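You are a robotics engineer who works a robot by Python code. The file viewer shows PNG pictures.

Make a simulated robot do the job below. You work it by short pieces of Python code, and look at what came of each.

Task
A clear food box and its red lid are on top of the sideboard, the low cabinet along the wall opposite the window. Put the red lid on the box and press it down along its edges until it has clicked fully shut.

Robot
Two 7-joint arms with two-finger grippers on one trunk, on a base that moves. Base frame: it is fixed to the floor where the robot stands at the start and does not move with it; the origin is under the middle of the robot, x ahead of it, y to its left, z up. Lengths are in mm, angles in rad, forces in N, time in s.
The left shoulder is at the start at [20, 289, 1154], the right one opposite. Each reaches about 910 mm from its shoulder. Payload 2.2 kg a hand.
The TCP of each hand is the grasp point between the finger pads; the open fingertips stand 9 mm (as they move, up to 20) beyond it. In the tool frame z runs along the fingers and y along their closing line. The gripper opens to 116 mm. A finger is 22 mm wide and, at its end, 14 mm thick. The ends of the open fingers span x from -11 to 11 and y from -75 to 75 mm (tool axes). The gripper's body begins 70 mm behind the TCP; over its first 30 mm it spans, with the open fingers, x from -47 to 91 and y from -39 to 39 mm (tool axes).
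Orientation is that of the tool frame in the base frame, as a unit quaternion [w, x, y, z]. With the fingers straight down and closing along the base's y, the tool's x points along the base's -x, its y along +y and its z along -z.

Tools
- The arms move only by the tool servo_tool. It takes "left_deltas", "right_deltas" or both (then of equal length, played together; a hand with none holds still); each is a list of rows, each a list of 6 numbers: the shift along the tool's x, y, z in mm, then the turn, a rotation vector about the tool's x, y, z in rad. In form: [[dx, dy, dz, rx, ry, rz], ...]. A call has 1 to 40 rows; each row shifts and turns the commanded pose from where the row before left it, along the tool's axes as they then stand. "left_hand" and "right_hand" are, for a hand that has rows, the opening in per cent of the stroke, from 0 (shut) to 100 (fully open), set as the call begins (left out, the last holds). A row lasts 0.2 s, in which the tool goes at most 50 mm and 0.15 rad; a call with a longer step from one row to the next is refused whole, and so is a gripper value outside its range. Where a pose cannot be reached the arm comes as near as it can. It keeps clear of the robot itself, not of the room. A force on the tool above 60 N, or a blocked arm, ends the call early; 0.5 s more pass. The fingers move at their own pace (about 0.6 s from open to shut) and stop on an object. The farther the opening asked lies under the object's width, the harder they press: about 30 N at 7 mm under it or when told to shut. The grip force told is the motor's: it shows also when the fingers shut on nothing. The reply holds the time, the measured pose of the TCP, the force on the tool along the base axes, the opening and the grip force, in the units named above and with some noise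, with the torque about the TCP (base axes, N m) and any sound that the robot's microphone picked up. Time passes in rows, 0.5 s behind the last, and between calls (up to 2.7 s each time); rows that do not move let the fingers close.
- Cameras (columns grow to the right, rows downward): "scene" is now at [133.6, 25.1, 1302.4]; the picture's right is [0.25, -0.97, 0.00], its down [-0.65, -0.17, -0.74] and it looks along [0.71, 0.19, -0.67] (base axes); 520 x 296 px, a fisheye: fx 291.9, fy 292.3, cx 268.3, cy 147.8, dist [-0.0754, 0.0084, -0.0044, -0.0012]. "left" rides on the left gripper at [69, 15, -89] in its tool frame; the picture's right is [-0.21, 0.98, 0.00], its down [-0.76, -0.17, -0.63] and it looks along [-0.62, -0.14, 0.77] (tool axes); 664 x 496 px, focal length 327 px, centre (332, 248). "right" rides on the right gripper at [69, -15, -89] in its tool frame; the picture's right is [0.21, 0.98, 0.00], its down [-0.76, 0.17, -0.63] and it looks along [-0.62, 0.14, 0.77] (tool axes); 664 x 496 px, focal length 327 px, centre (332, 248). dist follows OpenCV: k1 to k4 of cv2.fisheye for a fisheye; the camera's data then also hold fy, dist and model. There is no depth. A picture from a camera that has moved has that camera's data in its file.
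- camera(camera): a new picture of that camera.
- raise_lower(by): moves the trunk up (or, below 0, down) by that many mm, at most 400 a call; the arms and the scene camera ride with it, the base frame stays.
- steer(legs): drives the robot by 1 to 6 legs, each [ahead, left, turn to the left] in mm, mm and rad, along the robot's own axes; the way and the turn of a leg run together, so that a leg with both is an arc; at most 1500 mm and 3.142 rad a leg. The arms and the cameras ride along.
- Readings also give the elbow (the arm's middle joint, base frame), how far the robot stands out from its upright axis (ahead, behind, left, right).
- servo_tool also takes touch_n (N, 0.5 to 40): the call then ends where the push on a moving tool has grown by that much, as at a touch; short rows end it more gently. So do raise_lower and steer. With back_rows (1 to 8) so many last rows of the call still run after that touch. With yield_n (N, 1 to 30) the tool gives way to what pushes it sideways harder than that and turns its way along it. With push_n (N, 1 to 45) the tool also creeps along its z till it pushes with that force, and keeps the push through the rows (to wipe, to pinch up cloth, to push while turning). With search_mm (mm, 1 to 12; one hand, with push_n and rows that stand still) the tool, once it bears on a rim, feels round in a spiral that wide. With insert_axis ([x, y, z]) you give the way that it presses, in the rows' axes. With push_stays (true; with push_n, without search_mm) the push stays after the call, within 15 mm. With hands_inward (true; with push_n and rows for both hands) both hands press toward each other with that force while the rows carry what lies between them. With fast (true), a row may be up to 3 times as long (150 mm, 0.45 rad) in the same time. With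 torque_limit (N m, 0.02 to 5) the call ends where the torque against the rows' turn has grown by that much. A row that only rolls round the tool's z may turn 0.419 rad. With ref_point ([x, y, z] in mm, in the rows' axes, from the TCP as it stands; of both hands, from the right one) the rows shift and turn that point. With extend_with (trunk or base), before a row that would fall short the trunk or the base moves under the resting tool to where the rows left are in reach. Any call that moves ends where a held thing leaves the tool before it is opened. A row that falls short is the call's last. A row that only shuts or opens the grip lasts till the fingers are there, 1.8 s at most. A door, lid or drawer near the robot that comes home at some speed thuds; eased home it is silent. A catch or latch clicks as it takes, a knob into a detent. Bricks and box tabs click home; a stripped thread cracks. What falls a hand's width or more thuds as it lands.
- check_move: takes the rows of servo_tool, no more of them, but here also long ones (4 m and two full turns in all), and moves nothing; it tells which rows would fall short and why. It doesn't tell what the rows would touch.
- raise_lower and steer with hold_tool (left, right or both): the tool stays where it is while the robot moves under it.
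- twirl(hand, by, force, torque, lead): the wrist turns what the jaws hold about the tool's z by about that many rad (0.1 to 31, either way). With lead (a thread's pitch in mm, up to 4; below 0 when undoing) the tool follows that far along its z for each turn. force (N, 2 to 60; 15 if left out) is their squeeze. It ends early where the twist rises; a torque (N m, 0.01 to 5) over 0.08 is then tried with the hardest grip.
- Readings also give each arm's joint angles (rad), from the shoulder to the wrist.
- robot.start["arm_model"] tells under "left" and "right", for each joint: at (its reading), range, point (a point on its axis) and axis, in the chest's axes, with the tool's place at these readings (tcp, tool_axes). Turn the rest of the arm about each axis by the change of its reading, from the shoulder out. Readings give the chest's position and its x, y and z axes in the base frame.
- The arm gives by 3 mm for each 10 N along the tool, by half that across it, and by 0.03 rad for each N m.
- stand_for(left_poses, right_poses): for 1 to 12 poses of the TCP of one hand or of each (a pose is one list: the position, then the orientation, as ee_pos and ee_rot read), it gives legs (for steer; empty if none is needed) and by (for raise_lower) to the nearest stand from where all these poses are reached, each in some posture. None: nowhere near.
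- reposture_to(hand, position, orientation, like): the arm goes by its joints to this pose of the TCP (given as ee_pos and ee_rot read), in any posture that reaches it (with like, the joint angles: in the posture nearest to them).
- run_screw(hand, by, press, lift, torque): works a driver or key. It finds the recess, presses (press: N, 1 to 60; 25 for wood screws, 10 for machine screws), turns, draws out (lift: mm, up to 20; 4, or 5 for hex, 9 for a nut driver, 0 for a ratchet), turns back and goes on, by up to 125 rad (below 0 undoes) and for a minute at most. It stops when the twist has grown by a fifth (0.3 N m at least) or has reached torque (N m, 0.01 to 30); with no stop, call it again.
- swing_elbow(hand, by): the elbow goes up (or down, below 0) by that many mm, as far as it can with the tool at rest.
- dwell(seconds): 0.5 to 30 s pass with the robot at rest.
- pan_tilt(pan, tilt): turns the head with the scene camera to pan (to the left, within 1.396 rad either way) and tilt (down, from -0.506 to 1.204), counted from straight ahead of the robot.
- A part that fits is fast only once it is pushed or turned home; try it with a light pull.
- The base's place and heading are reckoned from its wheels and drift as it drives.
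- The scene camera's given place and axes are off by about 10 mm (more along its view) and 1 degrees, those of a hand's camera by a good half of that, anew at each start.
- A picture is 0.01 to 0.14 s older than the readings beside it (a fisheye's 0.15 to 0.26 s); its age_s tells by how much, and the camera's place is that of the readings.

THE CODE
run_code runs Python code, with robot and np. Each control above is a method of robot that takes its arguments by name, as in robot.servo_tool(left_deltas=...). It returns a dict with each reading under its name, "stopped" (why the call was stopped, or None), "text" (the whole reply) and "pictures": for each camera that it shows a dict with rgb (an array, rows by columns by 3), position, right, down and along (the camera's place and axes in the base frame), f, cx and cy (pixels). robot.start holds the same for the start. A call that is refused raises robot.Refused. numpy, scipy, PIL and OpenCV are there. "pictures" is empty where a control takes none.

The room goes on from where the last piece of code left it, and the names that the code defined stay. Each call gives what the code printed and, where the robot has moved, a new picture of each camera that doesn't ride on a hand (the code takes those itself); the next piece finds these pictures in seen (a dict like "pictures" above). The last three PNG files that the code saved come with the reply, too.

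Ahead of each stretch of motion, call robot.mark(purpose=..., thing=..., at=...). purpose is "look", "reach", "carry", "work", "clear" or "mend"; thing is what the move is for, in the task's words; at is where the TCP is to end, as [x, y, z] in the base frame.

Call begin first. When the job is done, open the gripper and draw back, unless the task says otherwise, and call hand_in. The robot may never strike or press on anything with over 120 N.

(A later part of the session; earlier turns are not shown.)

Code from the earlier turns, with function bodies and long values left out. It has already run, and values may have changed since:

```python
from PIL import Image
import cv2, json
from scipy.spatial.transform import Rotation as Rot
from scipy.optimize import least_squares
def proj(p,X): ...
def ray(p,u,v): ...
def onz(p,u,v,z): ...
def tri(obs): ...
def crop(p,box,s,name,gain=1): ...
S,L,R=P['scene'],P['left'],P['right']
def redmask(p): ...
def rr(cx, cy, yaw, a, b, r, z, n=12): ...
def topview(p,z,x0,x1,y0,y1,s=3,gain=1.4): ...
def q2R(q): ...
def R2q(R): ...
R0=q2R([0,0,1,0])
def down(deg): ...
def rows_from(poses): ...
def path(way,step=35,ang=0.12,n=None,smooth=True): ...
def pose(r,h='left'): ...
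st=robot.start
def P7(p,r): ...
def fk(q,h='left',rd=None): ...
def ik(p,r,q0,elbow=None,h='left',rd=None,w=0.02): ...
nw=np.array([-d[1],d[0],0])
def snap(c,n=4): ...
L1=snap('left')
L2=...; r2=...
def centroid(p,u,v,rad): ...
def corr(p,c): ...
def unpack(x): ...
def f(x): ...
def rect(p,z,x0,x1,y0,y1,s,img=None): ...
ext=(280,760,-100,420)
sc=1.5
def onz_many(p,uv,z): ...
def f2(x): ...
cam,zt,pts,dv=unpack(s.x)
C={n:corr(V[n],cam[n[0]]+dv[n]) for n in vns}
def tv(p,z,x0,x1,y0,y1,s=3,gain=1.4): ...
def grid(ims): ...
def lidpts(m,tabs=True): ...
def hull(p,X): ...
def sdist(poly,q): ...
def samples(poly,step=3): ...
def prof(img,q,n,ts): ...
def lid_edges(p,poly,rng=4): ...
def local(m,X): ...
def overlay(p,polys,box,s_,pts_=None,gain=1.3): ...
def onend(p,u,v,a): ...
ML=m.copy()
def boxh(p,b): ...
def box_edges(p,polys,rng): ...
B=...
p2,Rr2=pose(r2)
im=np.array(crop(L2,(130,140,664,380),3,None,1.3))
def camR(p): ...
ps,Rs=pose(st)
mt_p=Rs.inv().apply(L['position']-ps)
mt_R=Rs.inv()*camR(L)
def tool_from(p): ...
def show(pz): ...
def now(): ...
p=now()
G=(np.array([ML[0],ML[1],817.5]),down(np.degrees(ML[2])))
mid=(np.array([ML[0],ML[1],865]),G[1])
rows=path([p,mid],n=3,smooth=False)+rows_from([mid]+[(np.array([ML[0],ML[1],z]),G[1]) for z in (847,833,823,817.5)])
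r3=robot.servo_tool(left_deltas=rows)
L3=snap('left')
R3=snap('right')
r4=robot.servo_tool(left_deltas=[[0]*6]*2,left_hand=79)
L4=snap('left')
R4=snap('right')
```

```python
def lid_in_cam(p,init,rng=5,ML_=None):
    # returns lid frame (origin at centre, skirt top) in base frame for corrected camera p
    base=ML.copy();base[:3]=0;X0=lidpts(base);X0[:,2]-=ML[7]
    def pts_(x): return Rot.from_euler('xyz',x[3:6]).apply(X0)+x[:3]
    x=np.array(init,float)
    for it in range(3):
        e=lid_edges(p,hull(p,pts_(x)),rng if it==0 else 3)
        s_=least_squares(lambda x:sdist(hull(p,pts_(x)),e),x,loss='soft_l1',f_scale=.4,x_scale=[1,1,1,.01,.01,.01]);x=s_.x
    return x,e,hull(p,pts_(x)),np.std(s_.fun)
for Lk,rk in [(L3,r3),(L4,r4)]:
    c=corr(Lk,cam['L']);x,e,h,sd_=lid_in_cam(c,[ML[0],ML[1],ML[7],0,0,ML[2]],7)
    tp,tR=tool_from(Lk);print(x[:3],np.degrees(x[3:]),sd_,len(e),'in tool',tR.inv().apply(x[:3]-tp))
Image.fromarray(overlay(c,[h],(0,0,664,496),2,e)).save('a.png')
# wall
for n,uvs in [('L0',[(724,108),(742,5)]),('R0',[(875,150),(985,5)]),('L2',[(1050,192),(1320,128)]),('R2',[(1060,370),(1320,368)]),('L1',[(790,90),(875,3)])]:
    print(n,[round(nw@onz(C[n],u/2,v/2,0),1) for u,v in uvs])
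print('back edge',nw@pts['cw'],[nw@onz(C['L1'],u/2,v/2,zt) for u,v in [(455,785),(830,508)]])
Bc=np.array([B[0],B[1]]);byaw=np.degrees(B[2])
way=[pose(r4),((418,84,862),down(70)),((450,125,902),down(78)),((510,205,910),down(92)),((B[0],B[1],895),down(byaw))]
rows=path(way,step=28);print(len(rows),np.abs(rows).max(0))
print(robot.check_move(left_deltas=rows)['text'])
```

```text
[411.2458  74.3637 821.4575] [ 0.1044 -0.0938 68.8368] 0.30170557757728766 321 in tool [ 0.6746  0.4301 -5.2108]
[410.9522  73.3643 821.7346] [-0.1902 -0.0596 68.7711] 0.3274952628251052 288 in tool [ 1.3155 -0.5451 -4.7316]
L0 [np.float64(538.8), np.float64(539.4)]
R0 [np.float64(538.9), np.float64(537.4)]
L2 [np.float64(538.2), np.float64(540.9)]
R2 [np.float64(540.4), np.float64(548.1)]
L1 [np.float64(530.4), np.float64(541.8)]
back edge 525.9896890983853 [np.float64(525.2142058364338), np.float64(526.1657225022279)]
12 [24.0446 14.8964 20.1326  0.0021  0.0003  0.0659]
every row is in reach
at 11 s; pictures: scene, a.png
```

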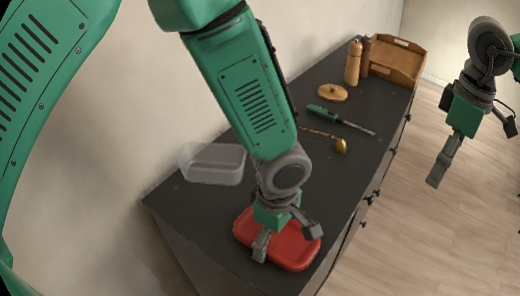

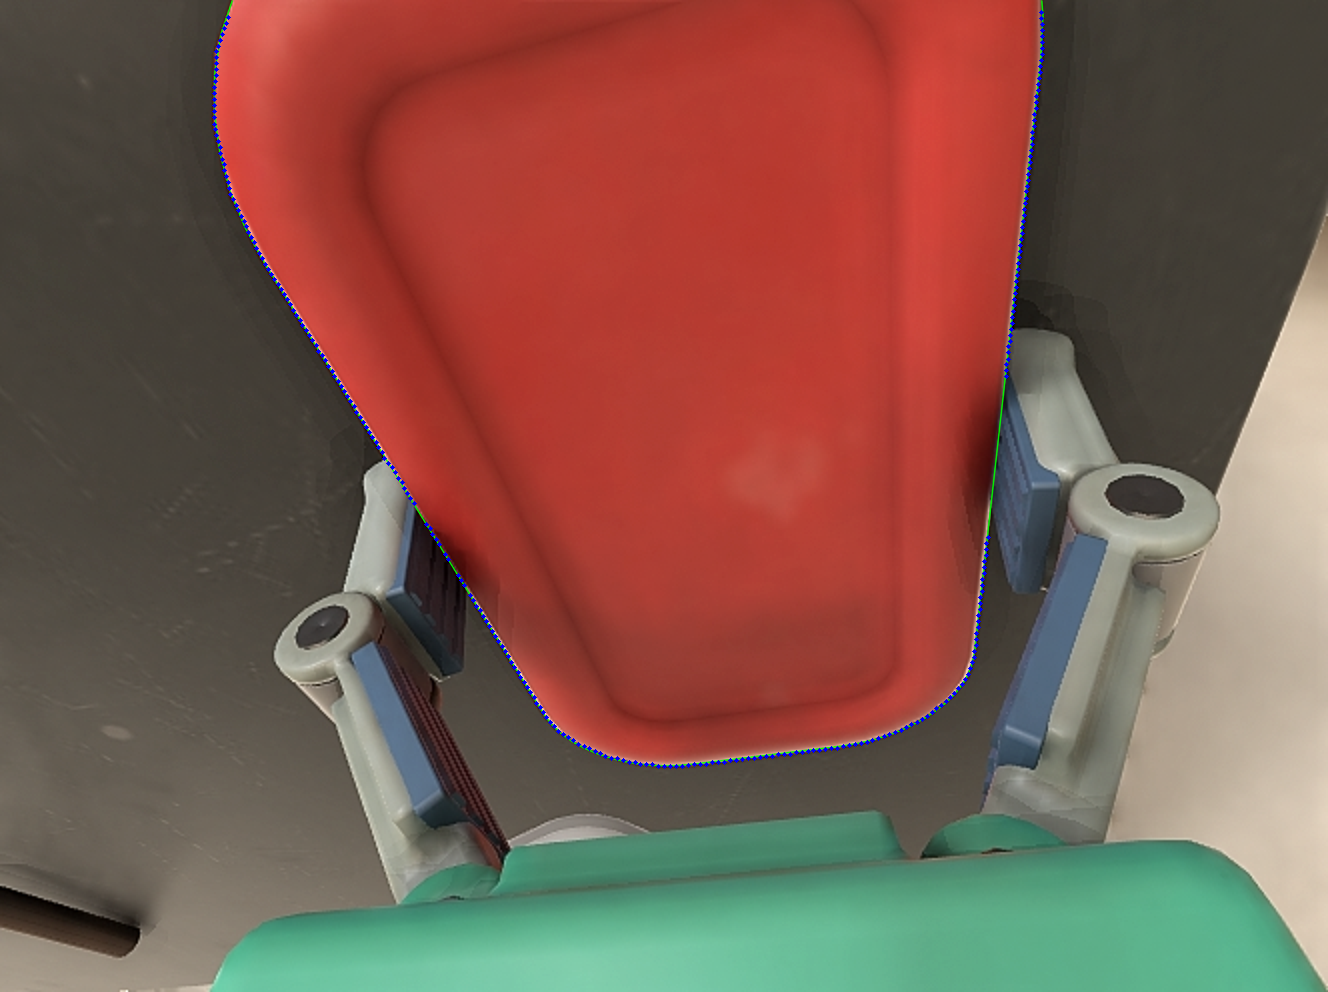

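```python
Rb=down(byaw-0.1);tc=np.r_[Bc,0]-Rb.apply([0.8,-0.3,0]);print(tc)
pc=((np.array(r4['left_ee_pos'])+G[0])/2,G[1])
way=[pc,((418,84,862),down(70)),((450,125,902),down(78)),((510,205,910),down(92)),((tc[0],tc[1],892),Rb)]
rows=path(way,step=24)
robot.mark(purpose='carry',thing='red lid',at=[float(tc[0]),float(tc[1]),856])
r5=robot.servo_tool(left_deltas=rows);print(r5['text'])
L5=snap('left');R5=snap('right');S5=snap('scene');show(tool_from(L5))
c=corr(L5,cam['L']);tp,tR=tool_from(L5);x,e,h,sd_=lid_in_cam(c,[tp[0],tp[1],tp[2]+5,0,0,B[2]],7);print(x[:3],np.degrees(x[3:]),sd_,len(e),'in tool',tR.inv().apply(x[:3]-tp))
Image.fromarray(overlay(c,list(boxh(c,B)),(0,0,664,496),2)).save('a.png')
cr=corr(R5,cam['R']);crop(R5,(320,320,470,445),8,'b.png',1.2);crop(S5,(150,90,280,200),8,'c.png',1.2)
```

```text
[551.6477 262.4288   0.    ]
time: 15.0
left_ee_pos: [550.9, 262.2, 890.5]
left_ee_rot: [0.001, 0.759, -0.651, 0.0]
left_ft_force: [0.2, 0.7, -0.8]
left_moment: [-0.04, -0.01, 0.02]
left_finger_gap: 97.2
left_gripper_force: 29.8
left_joint angles: [2.217, 0.152, 0.23, 1.618, -0.454, -0.665, 2.108]
left_elbow: [326.0, 337.9, 1349.0]
right_ee_pos: [468.7, -194.3, 1031.2]
right_ee_rot: [0.0, -0.47, 0.882, 0.0]
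right_ft_force: [-0.7, 0.2, 0.4]
right_moment: [-0.01, -0.01, 0.01]
right_finger_gap: 114.5
right_gripper_force: 0.1
right_joint angles: [2.065, 0.646, 1.19, 1.89, 1.92, 1.389, -2.983]
right_elbow: [297.8, -484.3, 1292.5]
left joints allow a turn about the tool's z of: [5.585, -1.745]
trunk travel left (down, up): [-298.0, 192.0]
robot x, y, heading: [2.7, 1.1, 0.005]
stands out: [616.0, 274.0, 400.0, 560.0]
chest position: [5.1, 0.8, 1155.1]
chest axes: [[1.0, 0.0, -0.0047], [0.0, 1.0, 0.0004], [0.0047, -0.0004, 1.0]]
head pan, tilt: [0.257, 0.737]
[549.6 261.6 889.5] [98.71 -0.09 -0.09]
[550.2753 260.3478 894.1454] [-0.6124  0.1761 98.9443] 0.5006829467890687 285 in tool [ 1.2982 -0.4696 -4.6136]
at 15 s; pictures: scene, a.png, b.png, c.png
```

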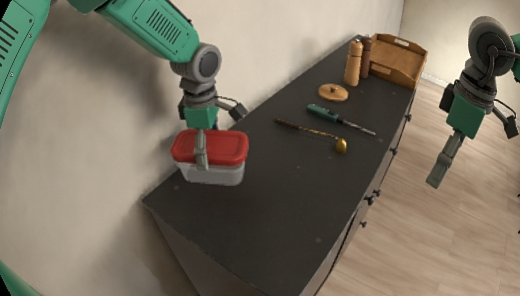

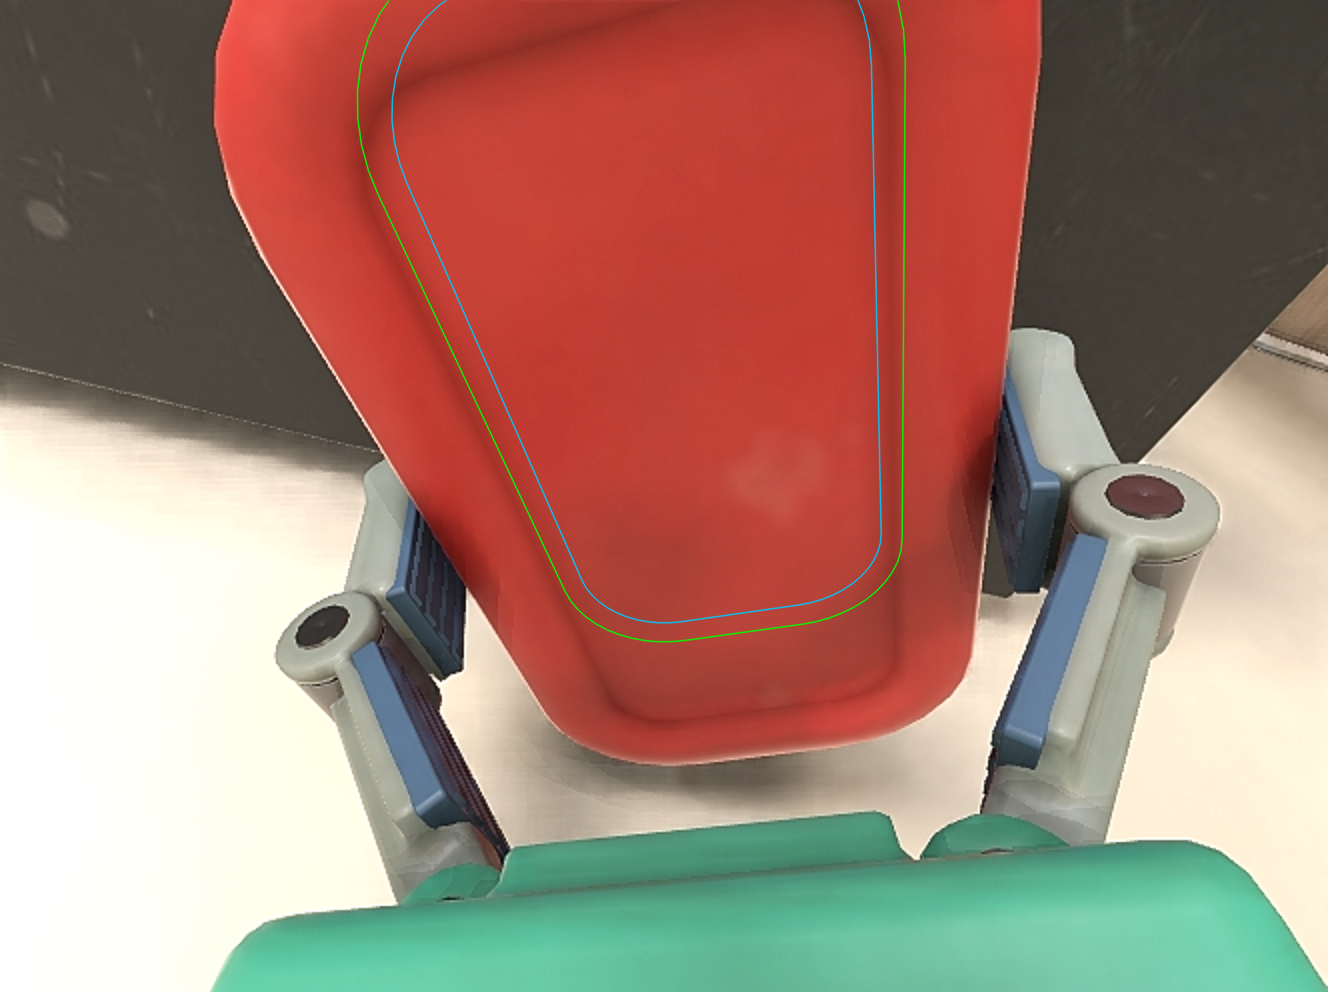

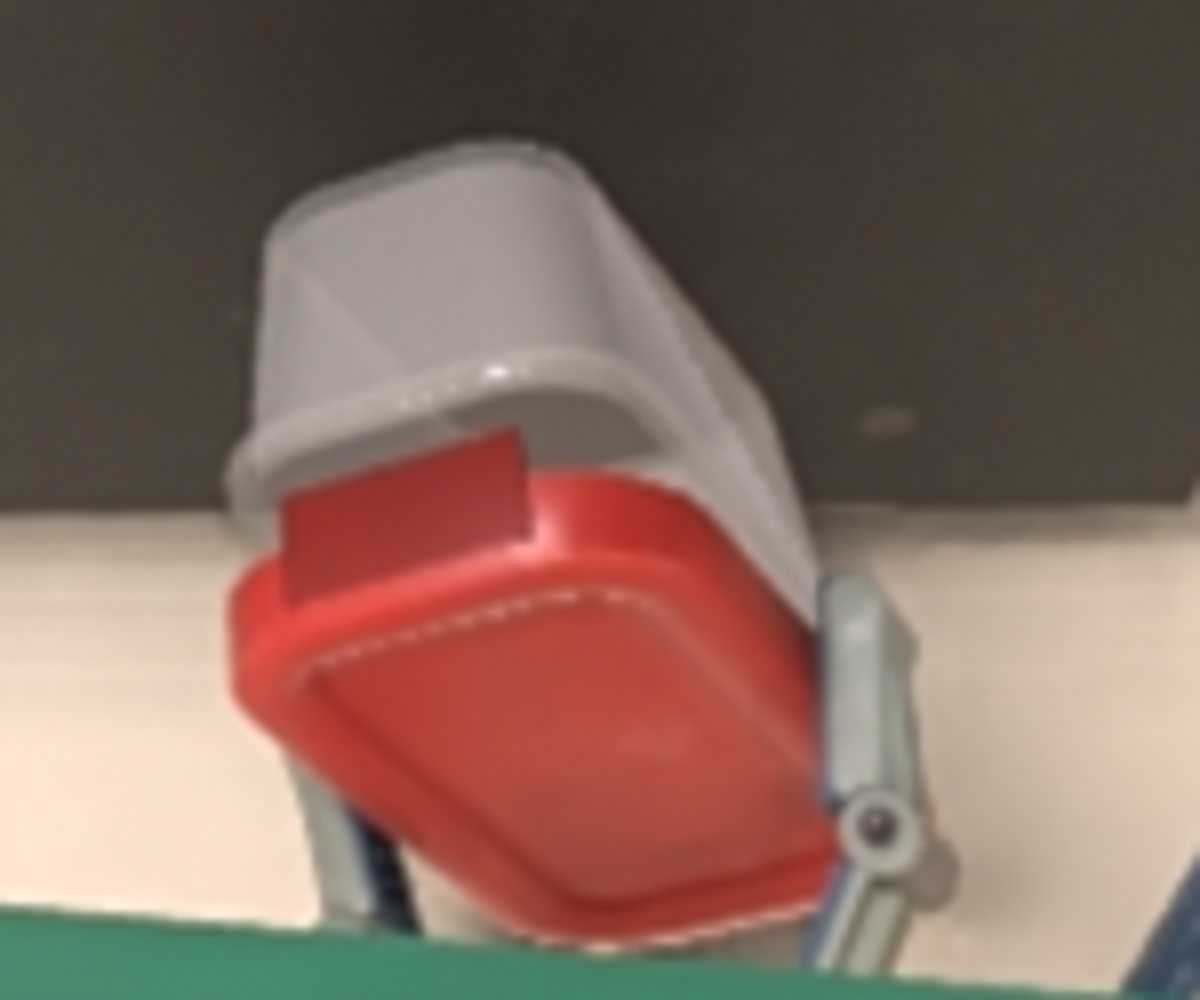

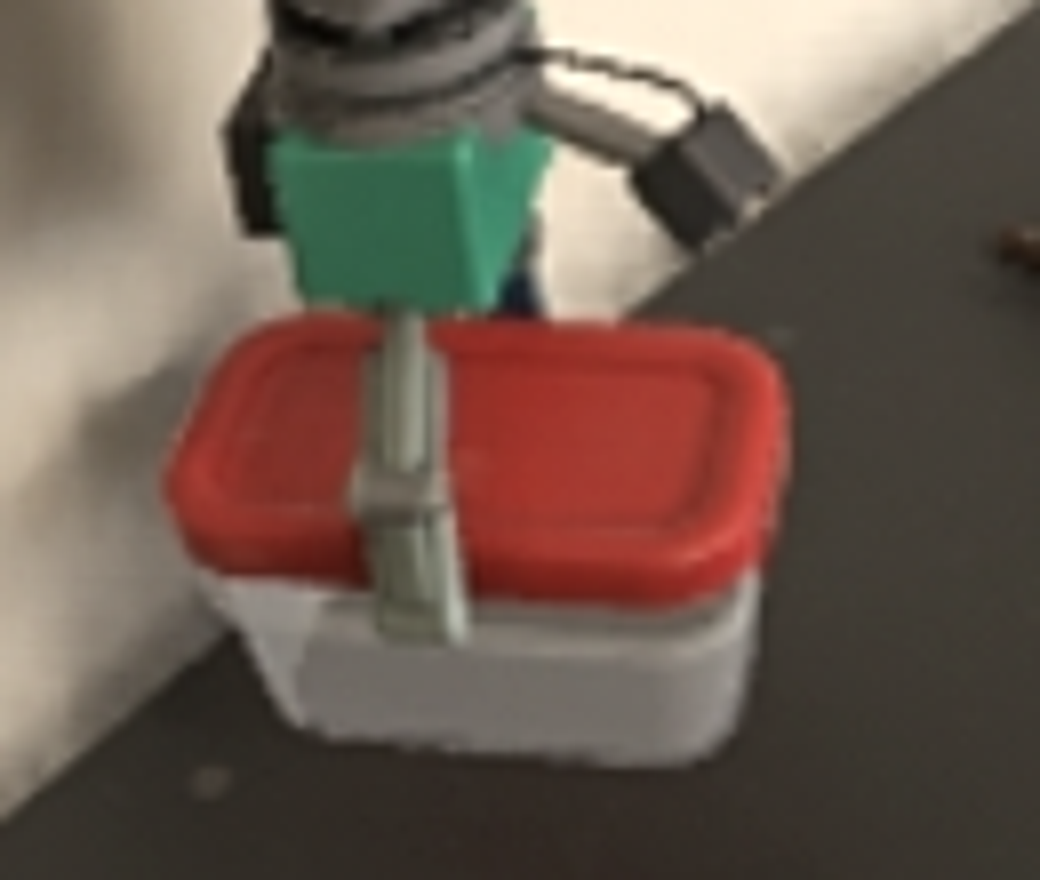

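```python
c5=corr(L5,cam['L'])
u,v=centroid(L5,23,109.5,13);print('spot C',onz(c5,u,v,zt),pts['C'])
for u,v in [(10,366),(200,410),(370,450)]: print('edge',nw@onz(c5,u/2,v/2,zt))
def hpimg(c,ext,sc):
    im=rect(c,zt,*ext,sc).astype(np.float32);g=im.mean(2)
    ok=(g>25)&(g<125)&(np.abs(im[...,0]-im[...,2])<22)&(im[...,0]>=im[...,2]-1)
    ok=cv2.erode(ok.astype(np.uint8),np.ones((9,9)))>0
    return cv2.GaussianBlur(g,(0,0),1.3)-cv2.GaussianBlur(g,(0,0),4),ok
def table_shift(c,ref='L1',W=20,K=8):
    ha,oa=hpimg(C[ref],ext,sc);hb,ob=hpimg(c,ext,sc);out=[]
    for i in range(W+K+1,ha.shape[0]-W-K-1,12):
        for j in range(W+K+1,ha.shape[1]-W-K-1,12):
            if not(oa[i-W:i+W,j-W:j+W].all() and ob[i-W-3:i+W+3,j-W-3:j+W+3].all()): continue
            m_=cv2.matchTemplate(hb[i-W-K:i+W+K,j-W-K:j+W+K],ha[i-W:i+W,j-W:j+W],cv2.TM_CCOEFF_NORMED)
            k,l=np.unravel_index(m_.argmax(),m_.shape)
            if m_.max()<0.65 or min(k,l)<1 or max(k,l)>2*K-1: continue
            g_=np.array([m_[k+1,l]-m_[k-1,l],m_[k,l+1]-m_[k,l-1]])/2;hxy=(m_[k+1,l+1]-m_[k+1,l-1]-m_[k-1,l+1]+m_[k-1,l-1])/4
            H=np.array([[m_[k+1,l]+m_[k-1,l]-2*m_[k,l],hxy],[hxy,m_[k,l+1]+m_[k,l-1]-2*m_[k,l]]])
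            if np.linalg.eigvalsh(-H)[0]<0.015: continue
            dd=np.array([k-K,l-K])-np.linalg.solve(H,g_);Xa=np.array([ext[1]-i/sc,ext[3]-j/sc,zt])
            out.append((Xa,proj(c,Xa-np.r_[dd/sc,0])[0],-dd/sc))
    return out
ts_=table_shift(c5)
for X,uv,d in ts_[::2]: print(X[:2],d.round(2))
def relocate(c,ts_):
    X=np.array([t[0] for t in ts_]);uv=np.array([t[1] for t in ts_])
    s_=least_squares(lambda d:np.r_[((proj(corr(c,d),X)-uv)/.6).ravel(),d/[1,1,1,.002,.002,.002]],np.zeros(6),loss='soft_l1',x_scale='jac');return corr(c,s_.x),s_.x
c5b,d=relocate(c5,ts_);print(d)
x,e,h,sd_=lid_in_cam(c5b,[tp[0],tp[1],tp[2]+5,0,0,B[2]],7);print('lid',x[:3],np.degrees(x[3:]),'box',B[:2],byaw)
# side camera
crr=corr(R5,cam['R']+dv['R2']);base=ML.copy();base[:3]=0;X0=lidpts(base);X0[:,2]-=ML[7]
XL=Rot.from_euler('xyz',x[3:6]).apply(X0)+x[:3]
Image.fromarray(overlay(crr,list(boxh(crr,B))+[hull(crr,XL)],(320,320,470,445),8)).save('b.png')
```

```text
spot C [722.1072 229.374  796.4489] [722.044  230.2758 796.4489]
edge 522.7777667340313
edge 523.0711466243263
edge 523.634052025594
[724.6667 264.6667] [ 0.05 -0.96]
[716.6667 272.6667] [ 0.21 -1.29]
[716.6667 256.6667] [ 0.11 -0.92]
[708.6667 280.6667] [-0.69 -0.85]
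[708.6667 264.6667] [ 0.12 -0.92]
[708.6667 248.6667] [ 0.1  -0.89]
[700.6667 280.6667] [-0.74 -0.72]
[700.6667 264.6667] [ 0.12 -0.92]
[700.6667 248.6667] [ 0.12 -0.93]
[700.6667 232.6667] [ 0.32 -0.87]
[692.6667 280.6667] [ 0.24 -1.13]
[692.6667 264.6667] [ 0.29 -0.87]
[436.6667 256.6667] [ 1.32 -1.28]
[436.6667 240.6667] [ 1.37 -1.26]
[436.6667 224.6667] [ 1.34 -1.2 ]
[428.6667 248.6667] [ 1.45 -1.27]
[428.6667 232.6667] [ 1.4  -1.21]
[420.6667 264.6667] [ 1.51 -1.33]
[420.6667 248.6667] [ 1.49 -1.3 ]
[420.6667 232.6667] [ 1.51 -1.22]
[412.6667 264.6667] [ 1.54 -1.33]
[412.6667 248.6667] [ 1.53 -1.34]
[404.6667 272.6667] [ 1.56 -1.44]
[ 0.5887  1.091  -0.244  -0.0003  0.0004  0.0015]
lid [549.7115 261.1372 895.0562] [-0.5172  0.1464 98.8924] box [552.0627 261.682 ] 98.60787979057804
at 15 s; pictures: b.png
```

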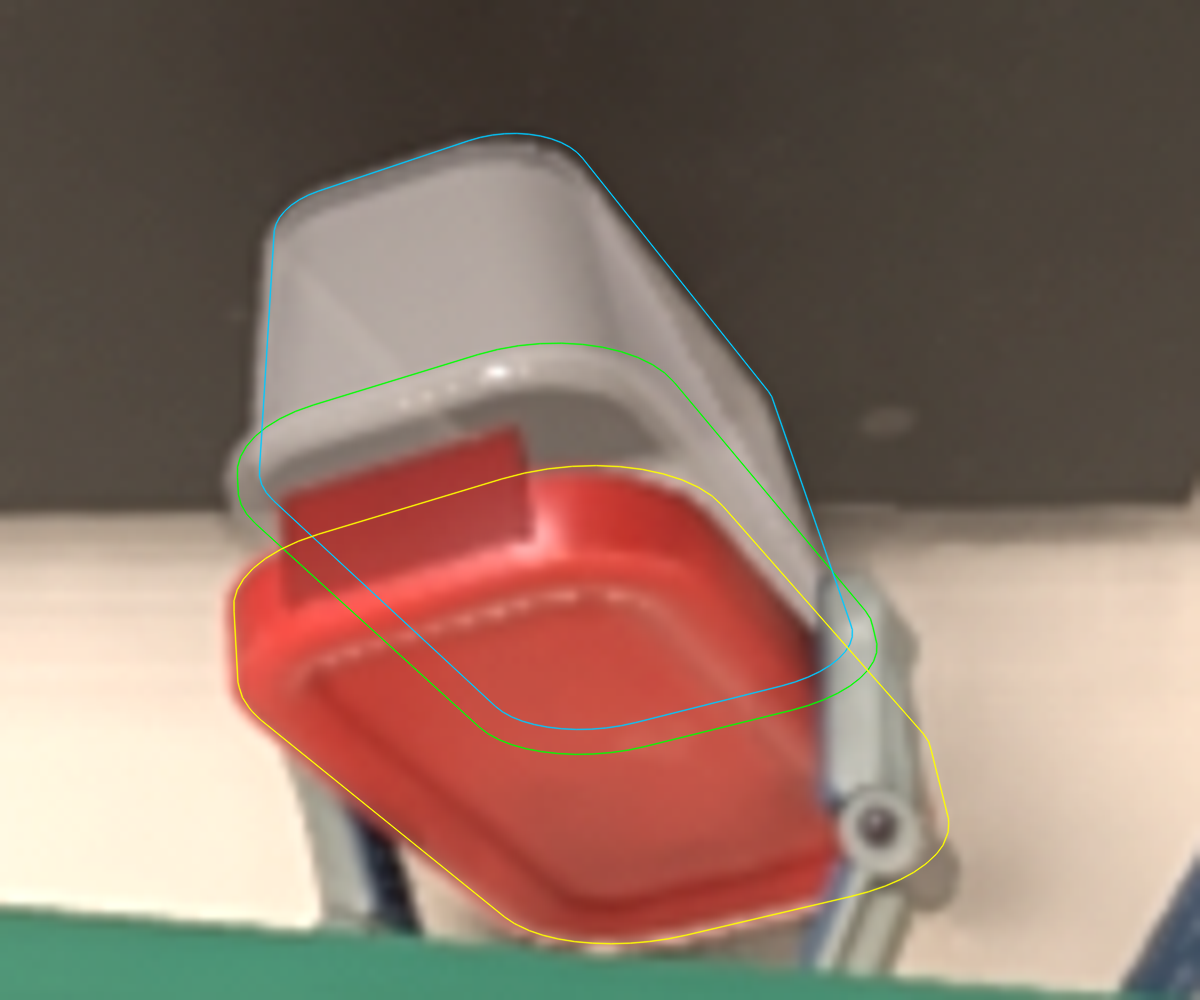

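```python
Rn=down(98.6)
d0=Rn.inv().apply([2.0,0.6,-7])
rows=[[float(d0[0]),float(d0[1]),float(d0[2]),0,0,0.003]]+[[0,0,4,0,0,0]]*8
r6=robot.servo_tool(left_deltas=rows,touch_n=5)
def brief(r): print('\n'.join(l for l in r['text'].split('\n') if not l.startswith(('right','trunk','robot x','stands','chest','head','left joints','left_joint'))))
brief(r6)
def look(tag=''):
    global Ln,Rn_,Sn
    Ln=snap('left');Rn_=snap('right');Sn=snap('scene');show(tool_from(Ln))
    crop(Ln,(0,0,664,496),2,'a.png',1.1);crop(Rn_,(320,320,470,445),8,'b.png',1.2);crop(Sn,(150,90,280,200),8,'c.png',1.2)
look()
```

```text
time: 17.0
left_ee_pos: [552.7, 262.1, 870.1]
left_ee_rot: [0.0, 0.759, -0.651, 0.001]
left_ft_force: [-0.1, 0.5, -0.8]
left_moment: [0.0, -0.03, -0.03]
left_finger_gap: 97.2
left_gripper_force: 28.9
left_elbow: [334.9, 336.1, 1333.6]
stopped in row 7 (left hand): the force on the tool changed by as much as was asked; the commanded pose now lies on the row's line, as far along as the tool got
[552.8 262.5 868.3] [98.59  0.02 -0.13]
at 17 s; pictures: scene, a.png, b.png, c.png
```

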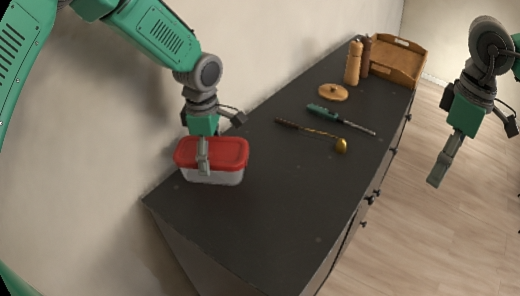

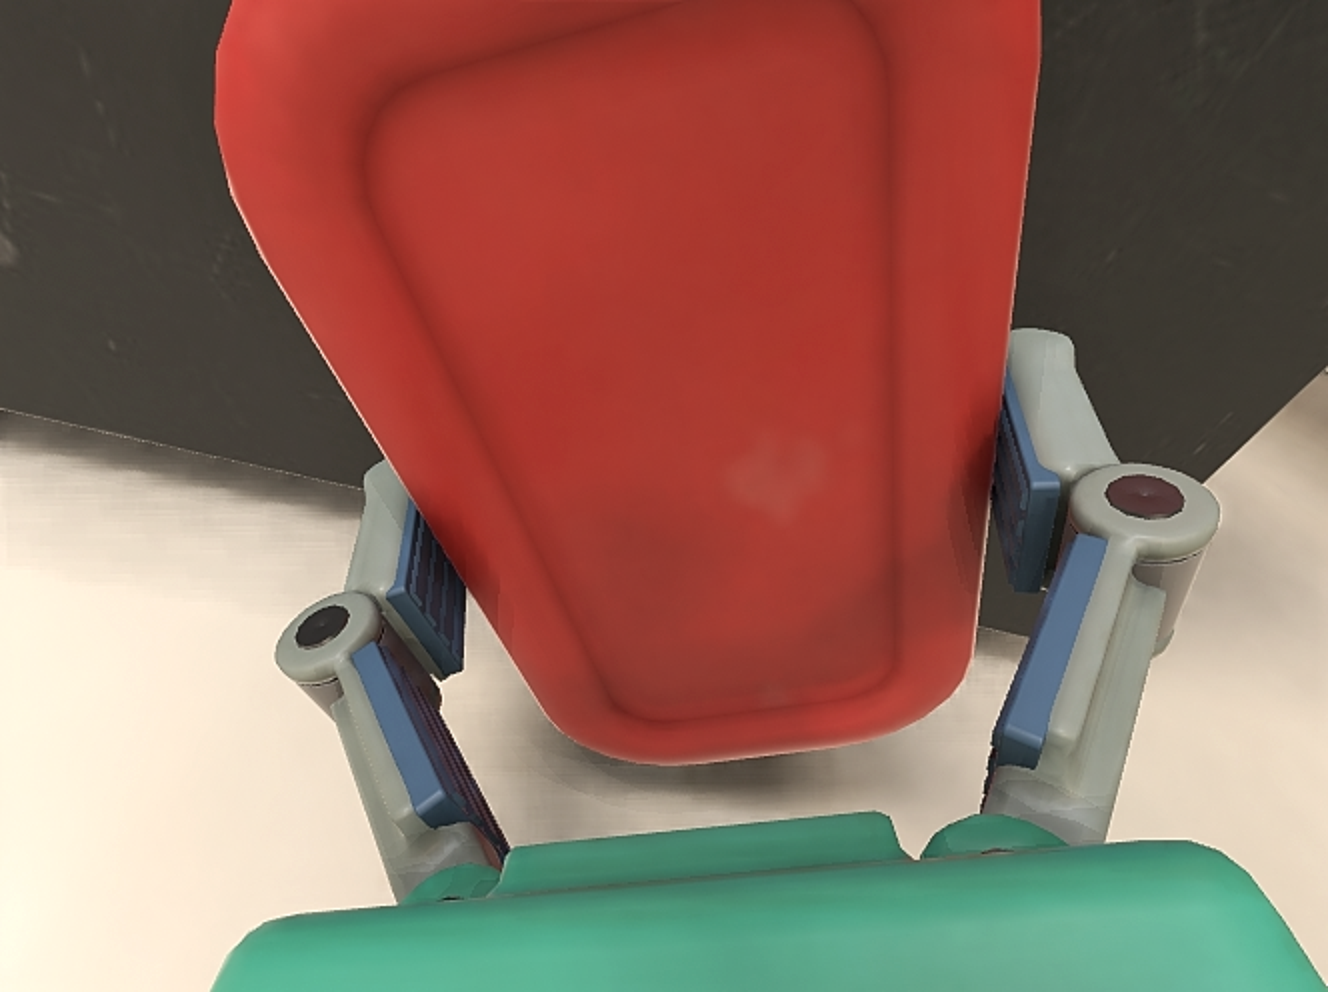

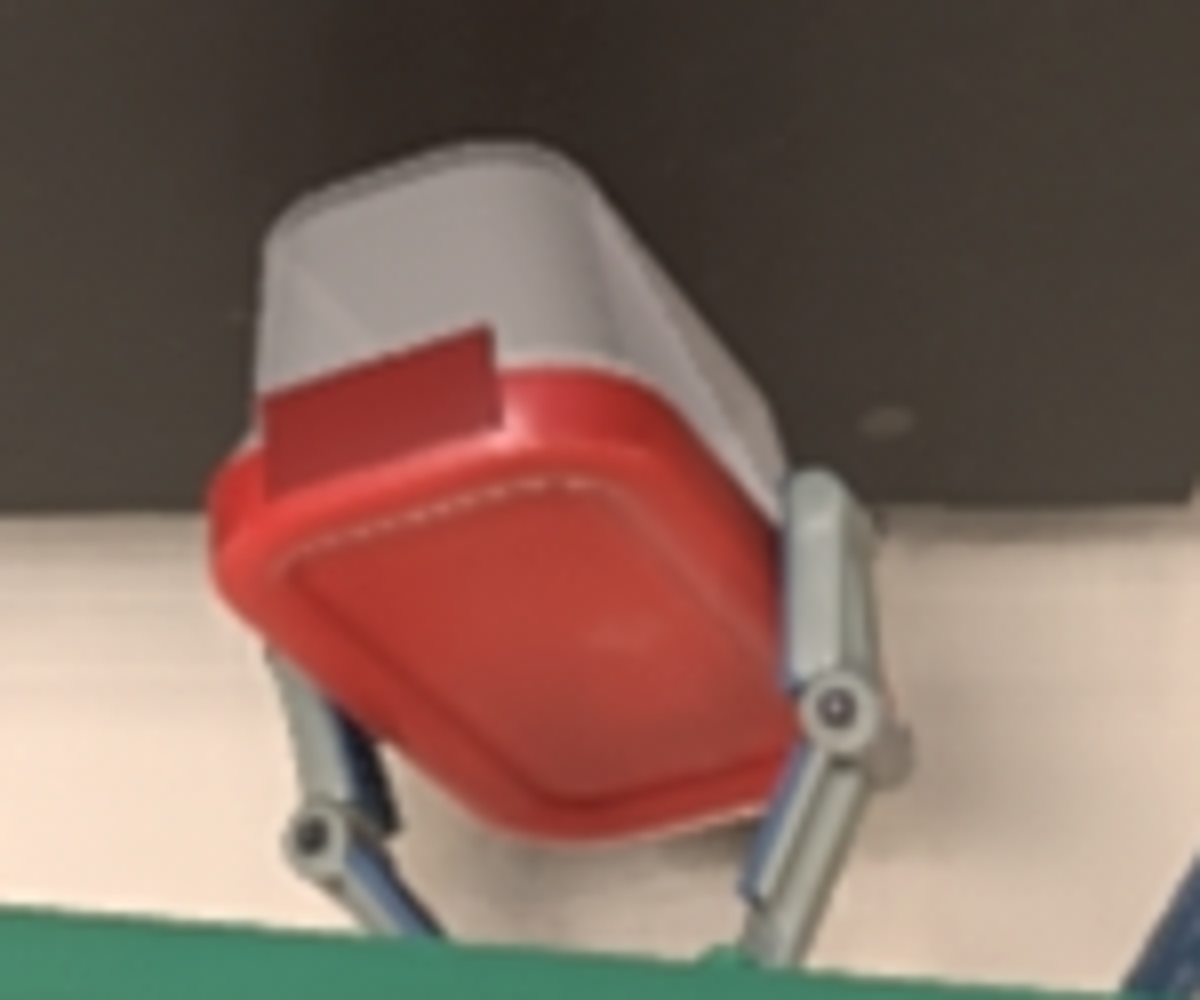

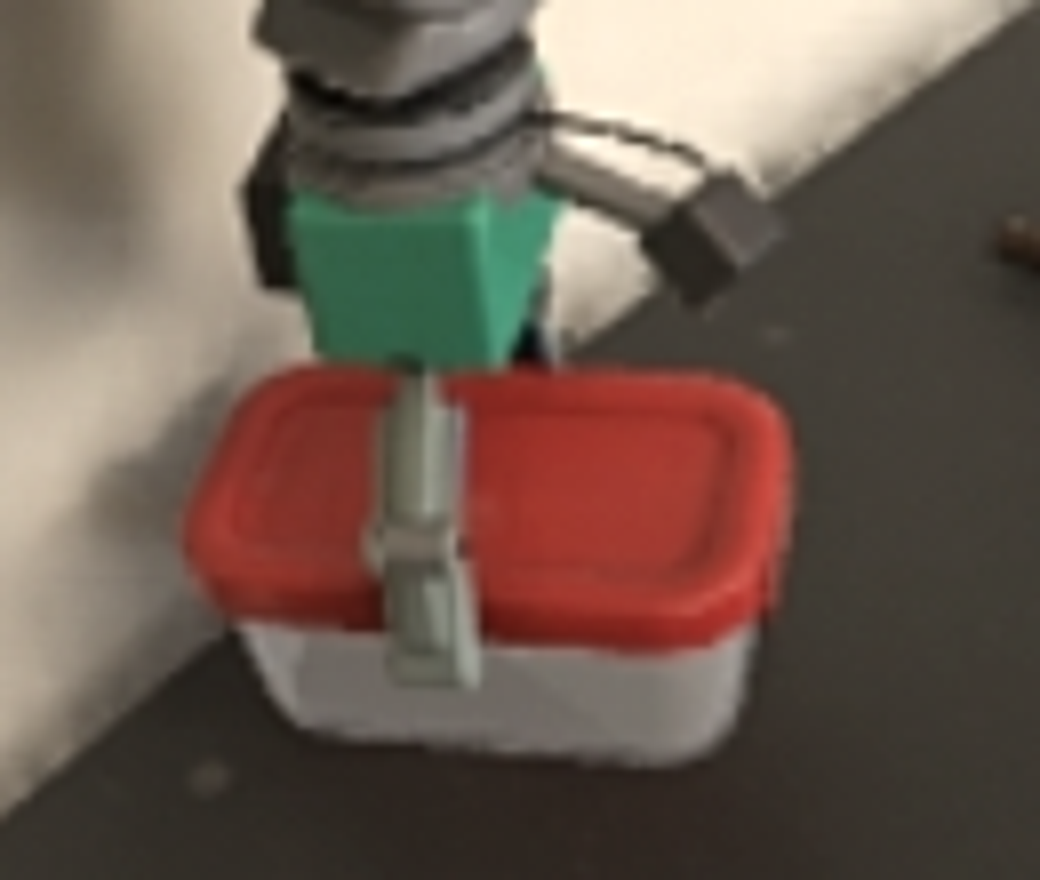

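```python
def lid_state(Lk,init=None,quiet=False):
    c=corr(Lk,cam['L']);ts_=table_shift(c)
    if len(ts_)>=4: c,d=relocate(c,ts_)
    tp,tR=tool_from(Lk)
    x,e,h,sd_=lid_in_cam(c,init if init is not None else [tp[0],tp[1],tp[2]+5,0,0,B[2]],7)
    if not quiet: print('n',len(ts_),'lid',x[:3].round(2),np.degrees(x[3:]).round(2),'sd',round(sd_,2),'in tool',tR.inv().apply(x[:3]-tp).round(2))
    return x,c,e,h
x,c,e,h=lid_state(Ln);print(B[:2],byaw)
def side(Rk,x):
    crr=corr(Rk,cam['R']+dv['R2'])
    eb=box_edges(crr,boxh(crr,B),2.5);XL=Rot.from_euler('xyz',x[3:6]).apply(X0)+x[:3];hl=hull(crr,XL)
    eb=eb[sdist(hl,eb)>2];eb=eb[eb[:,1]<385]
    def ff(d):
        h1,h2=boxh(crr,B);return np.minimum(sdist(h1+d,eb),sdist(h2+d,eb))
    d=least_squares(ff,[0,0],loss='soft_l1',f_scale=.3).x;print('box shift px',d)
    return overlay(crr,[q+d for q in list(boxh(crr,B))+[hl]],(330,325,460,440),9,eb,1.2)
Image.fromarray(side(Rn_,x)).save('b.png')
```

```text
n 25 lid [552.5  261.37 873.65] [-0.54  0.15 98.93] sd 0.45 in tool [ 1.07  0.46 -5.38]
[552.0627 261.682 ] 98.60787979057804
box shift px [-1.0815  0.3207]
at 17 s; pictures: b.png
```

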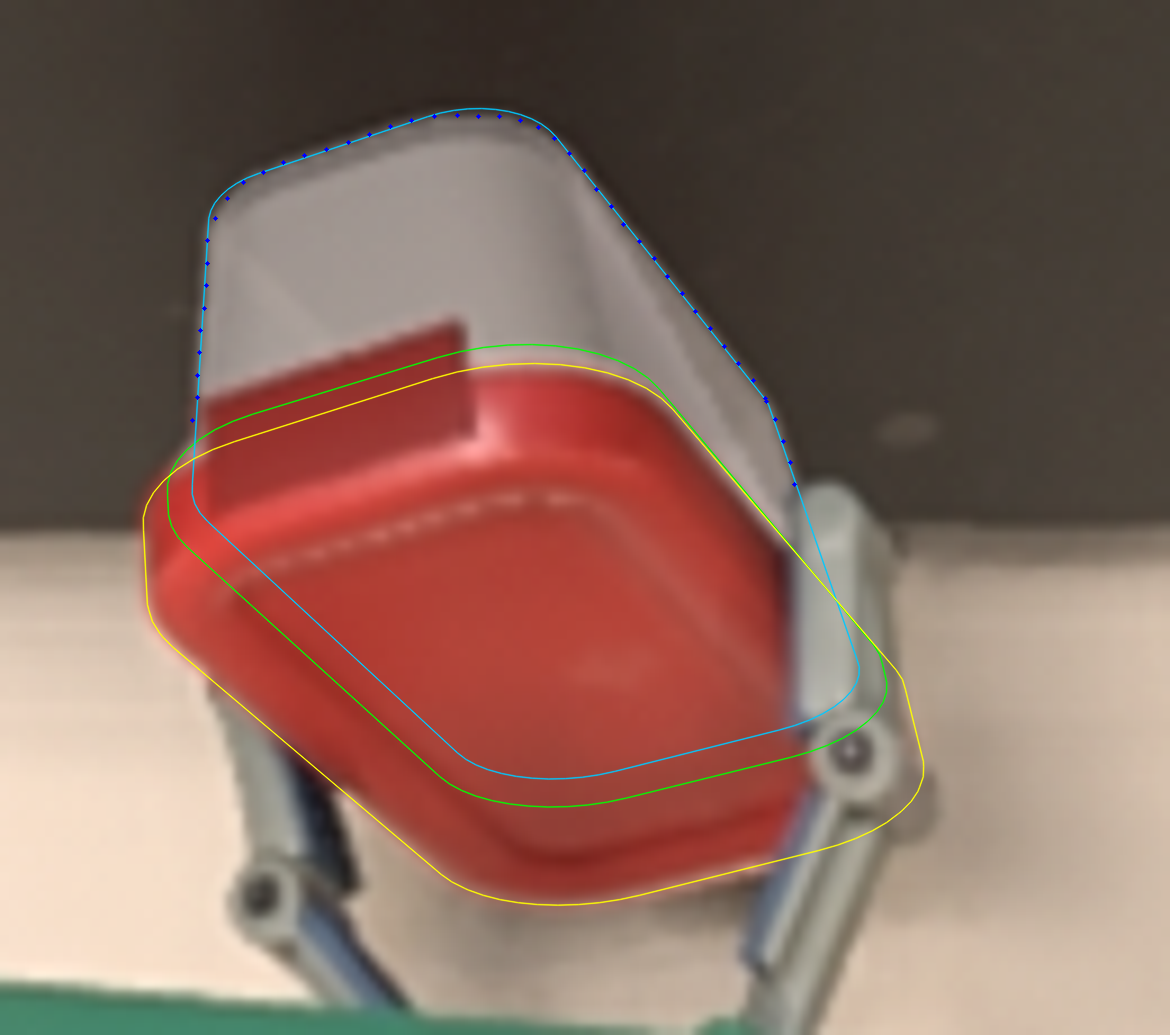

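```python
robot.mark(purpose='work',thing='red lid',at=[552.3,262.3,857])
r7=robot.servo_tool(left_deltas=[[0]*6]*7,push_n=18);brief(r7)
look();x,c,e,h=lid_state(Ln);Image.fromarray(side(Rn_,x)).save('b.png')
```

```text
time: 18.5
left_ee_pos: [553.0, 262.5, 859.2]
left_ee_rot: [-0.001, 0.755, -0.656, -0.004]
left_ft_force: [-2.1, 0.6, 16.4]
left_mean force: [-0.75, 0.4, 8.51]
left_moment: [0.14, 0.27, 0.0]
left_finger_gap: 97.2
left_gripper_force: 28.8
left_elbow: [339.3, 333.6, 1323.5]
heard: snap
[554.2 262.6 858.4] [98.15  0.2   0.33]
n 15 lid [553.3  261.47 863.59] [-0.33  0.32 98.41] sd 0.48 in tool [ 0.94  1.02 -5.16]
box shift px [-0.1281  0.2477]
at 19 s; pictures: scene, a.png, c.png, b.png
```

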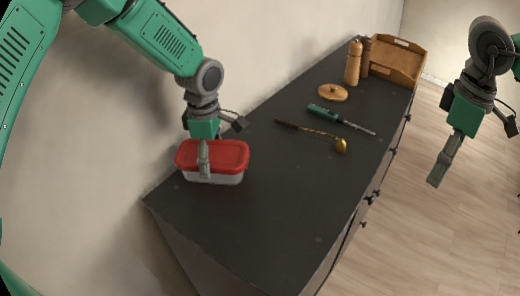

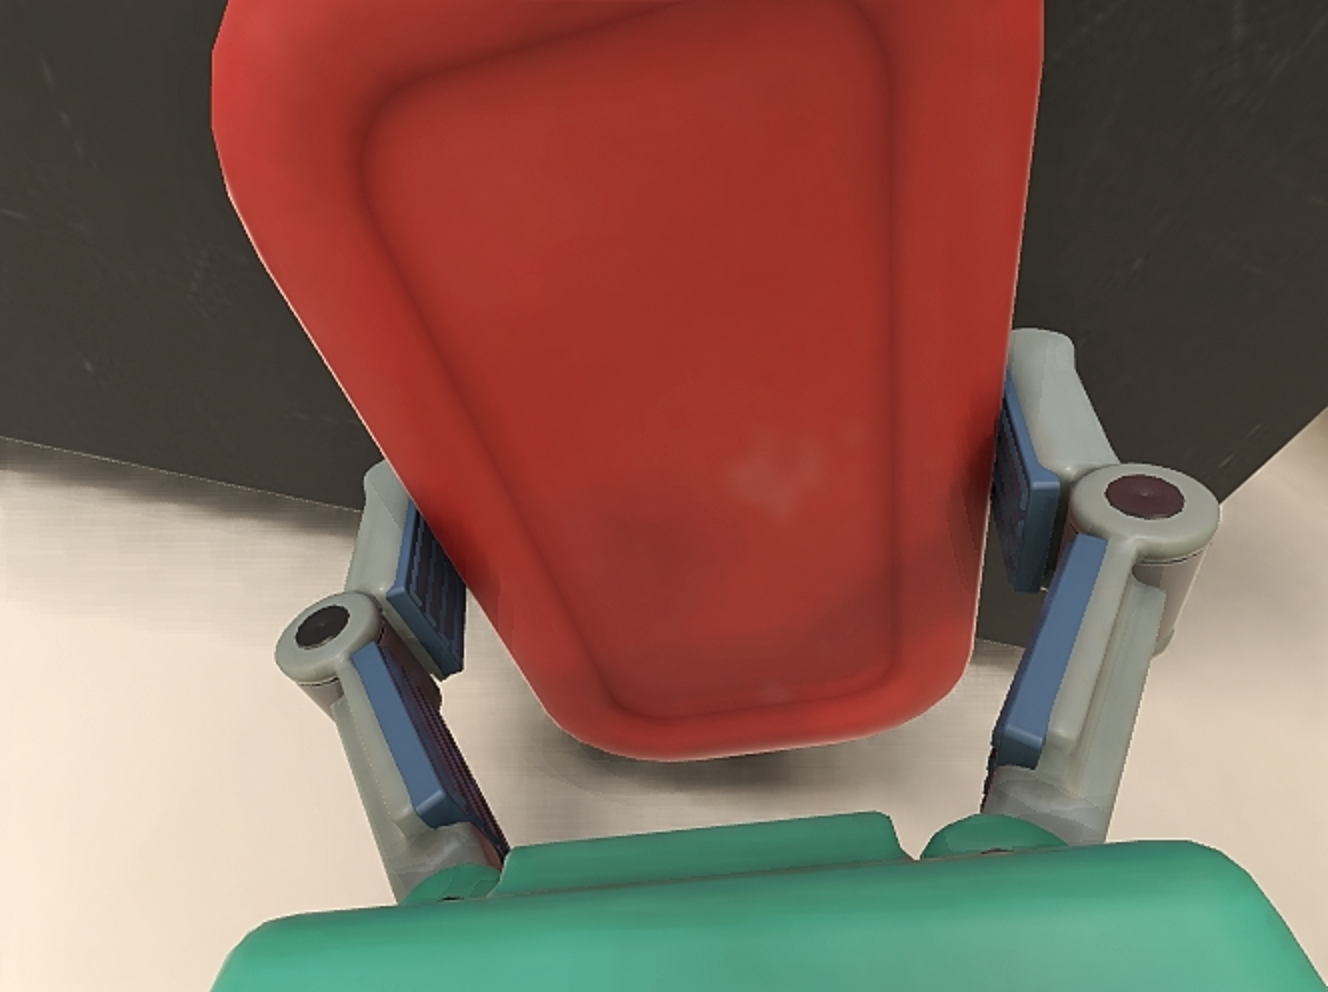

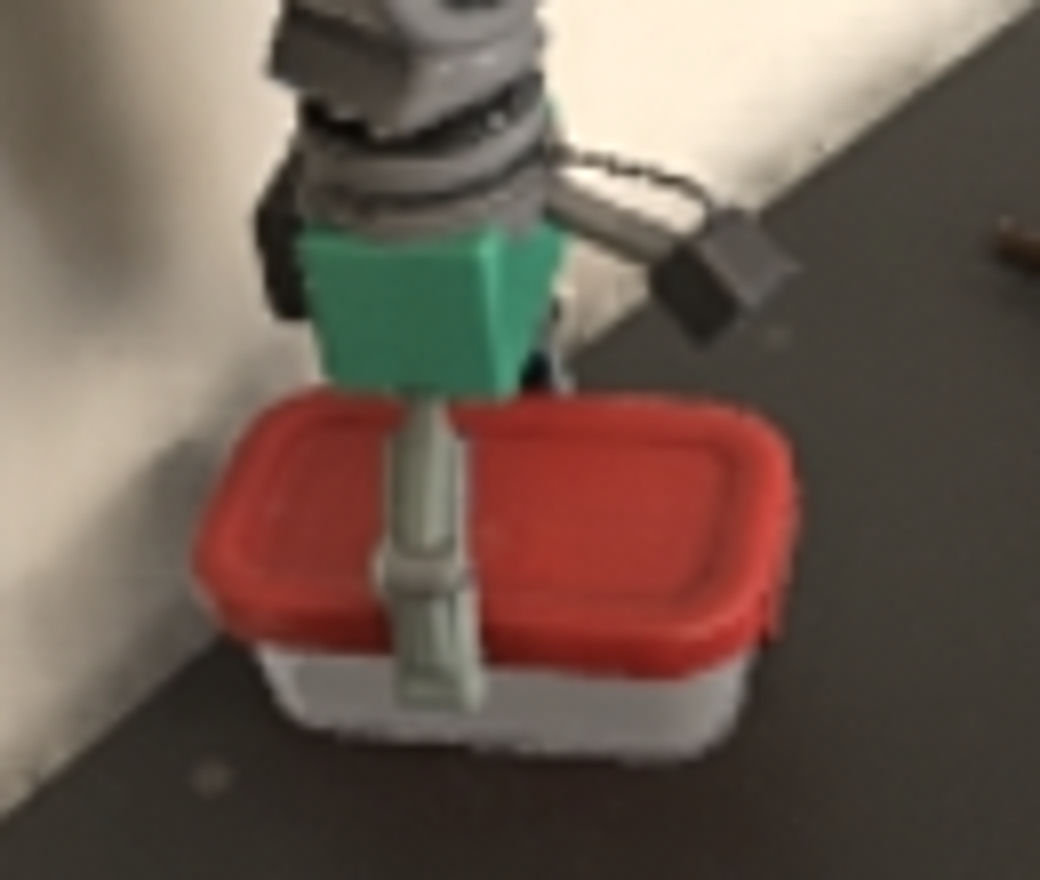

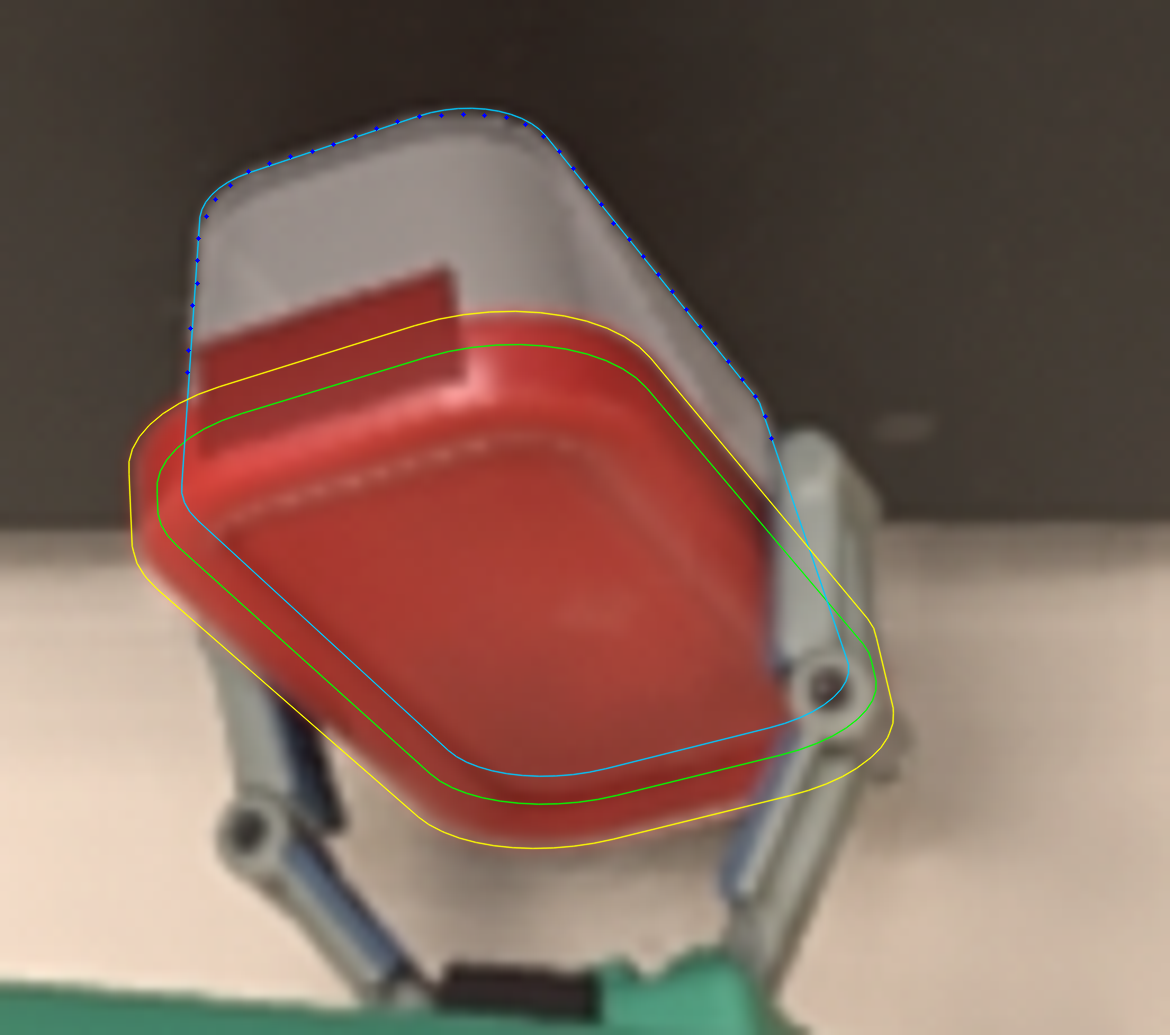

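```python
r8=robot.servo_tool(left_deltas=[[0]*6]*7,push_n=36);brief(r8)
look();x,c,e,h=lid_state(Ln);Image.fromarray(side(Rn_,x)).save('b.png')
```

```text
time: 20.1
left_ee_pos: [553.3, 262.2, 859.0]
left_ee_rot: [0.0, 0.756, -0.655, -0.002]
left_ft_force: [-4.8, 3.4, 35.6]
left_mean force: [-4.19, 3.36, 32.81]
left_moment: [-0.01, 0.4, -0.03]
left_finger_gap: 97.2
left_gripper_force: 29.3
left_elbow: [340.7, 335.4, 1321.7]
[554.3 262.4 858.5] [98.07  0.11 -0.01]
n 14 lid [553.44 261.21 863.44] [-0.39  0.27 98.41] sd 0.42 in tool [ 1.08  1.01 -4.92]
box shift px [-0.8215  0.2543]
at 20 s; pictures: scene, a.png, c.png, b.png
```

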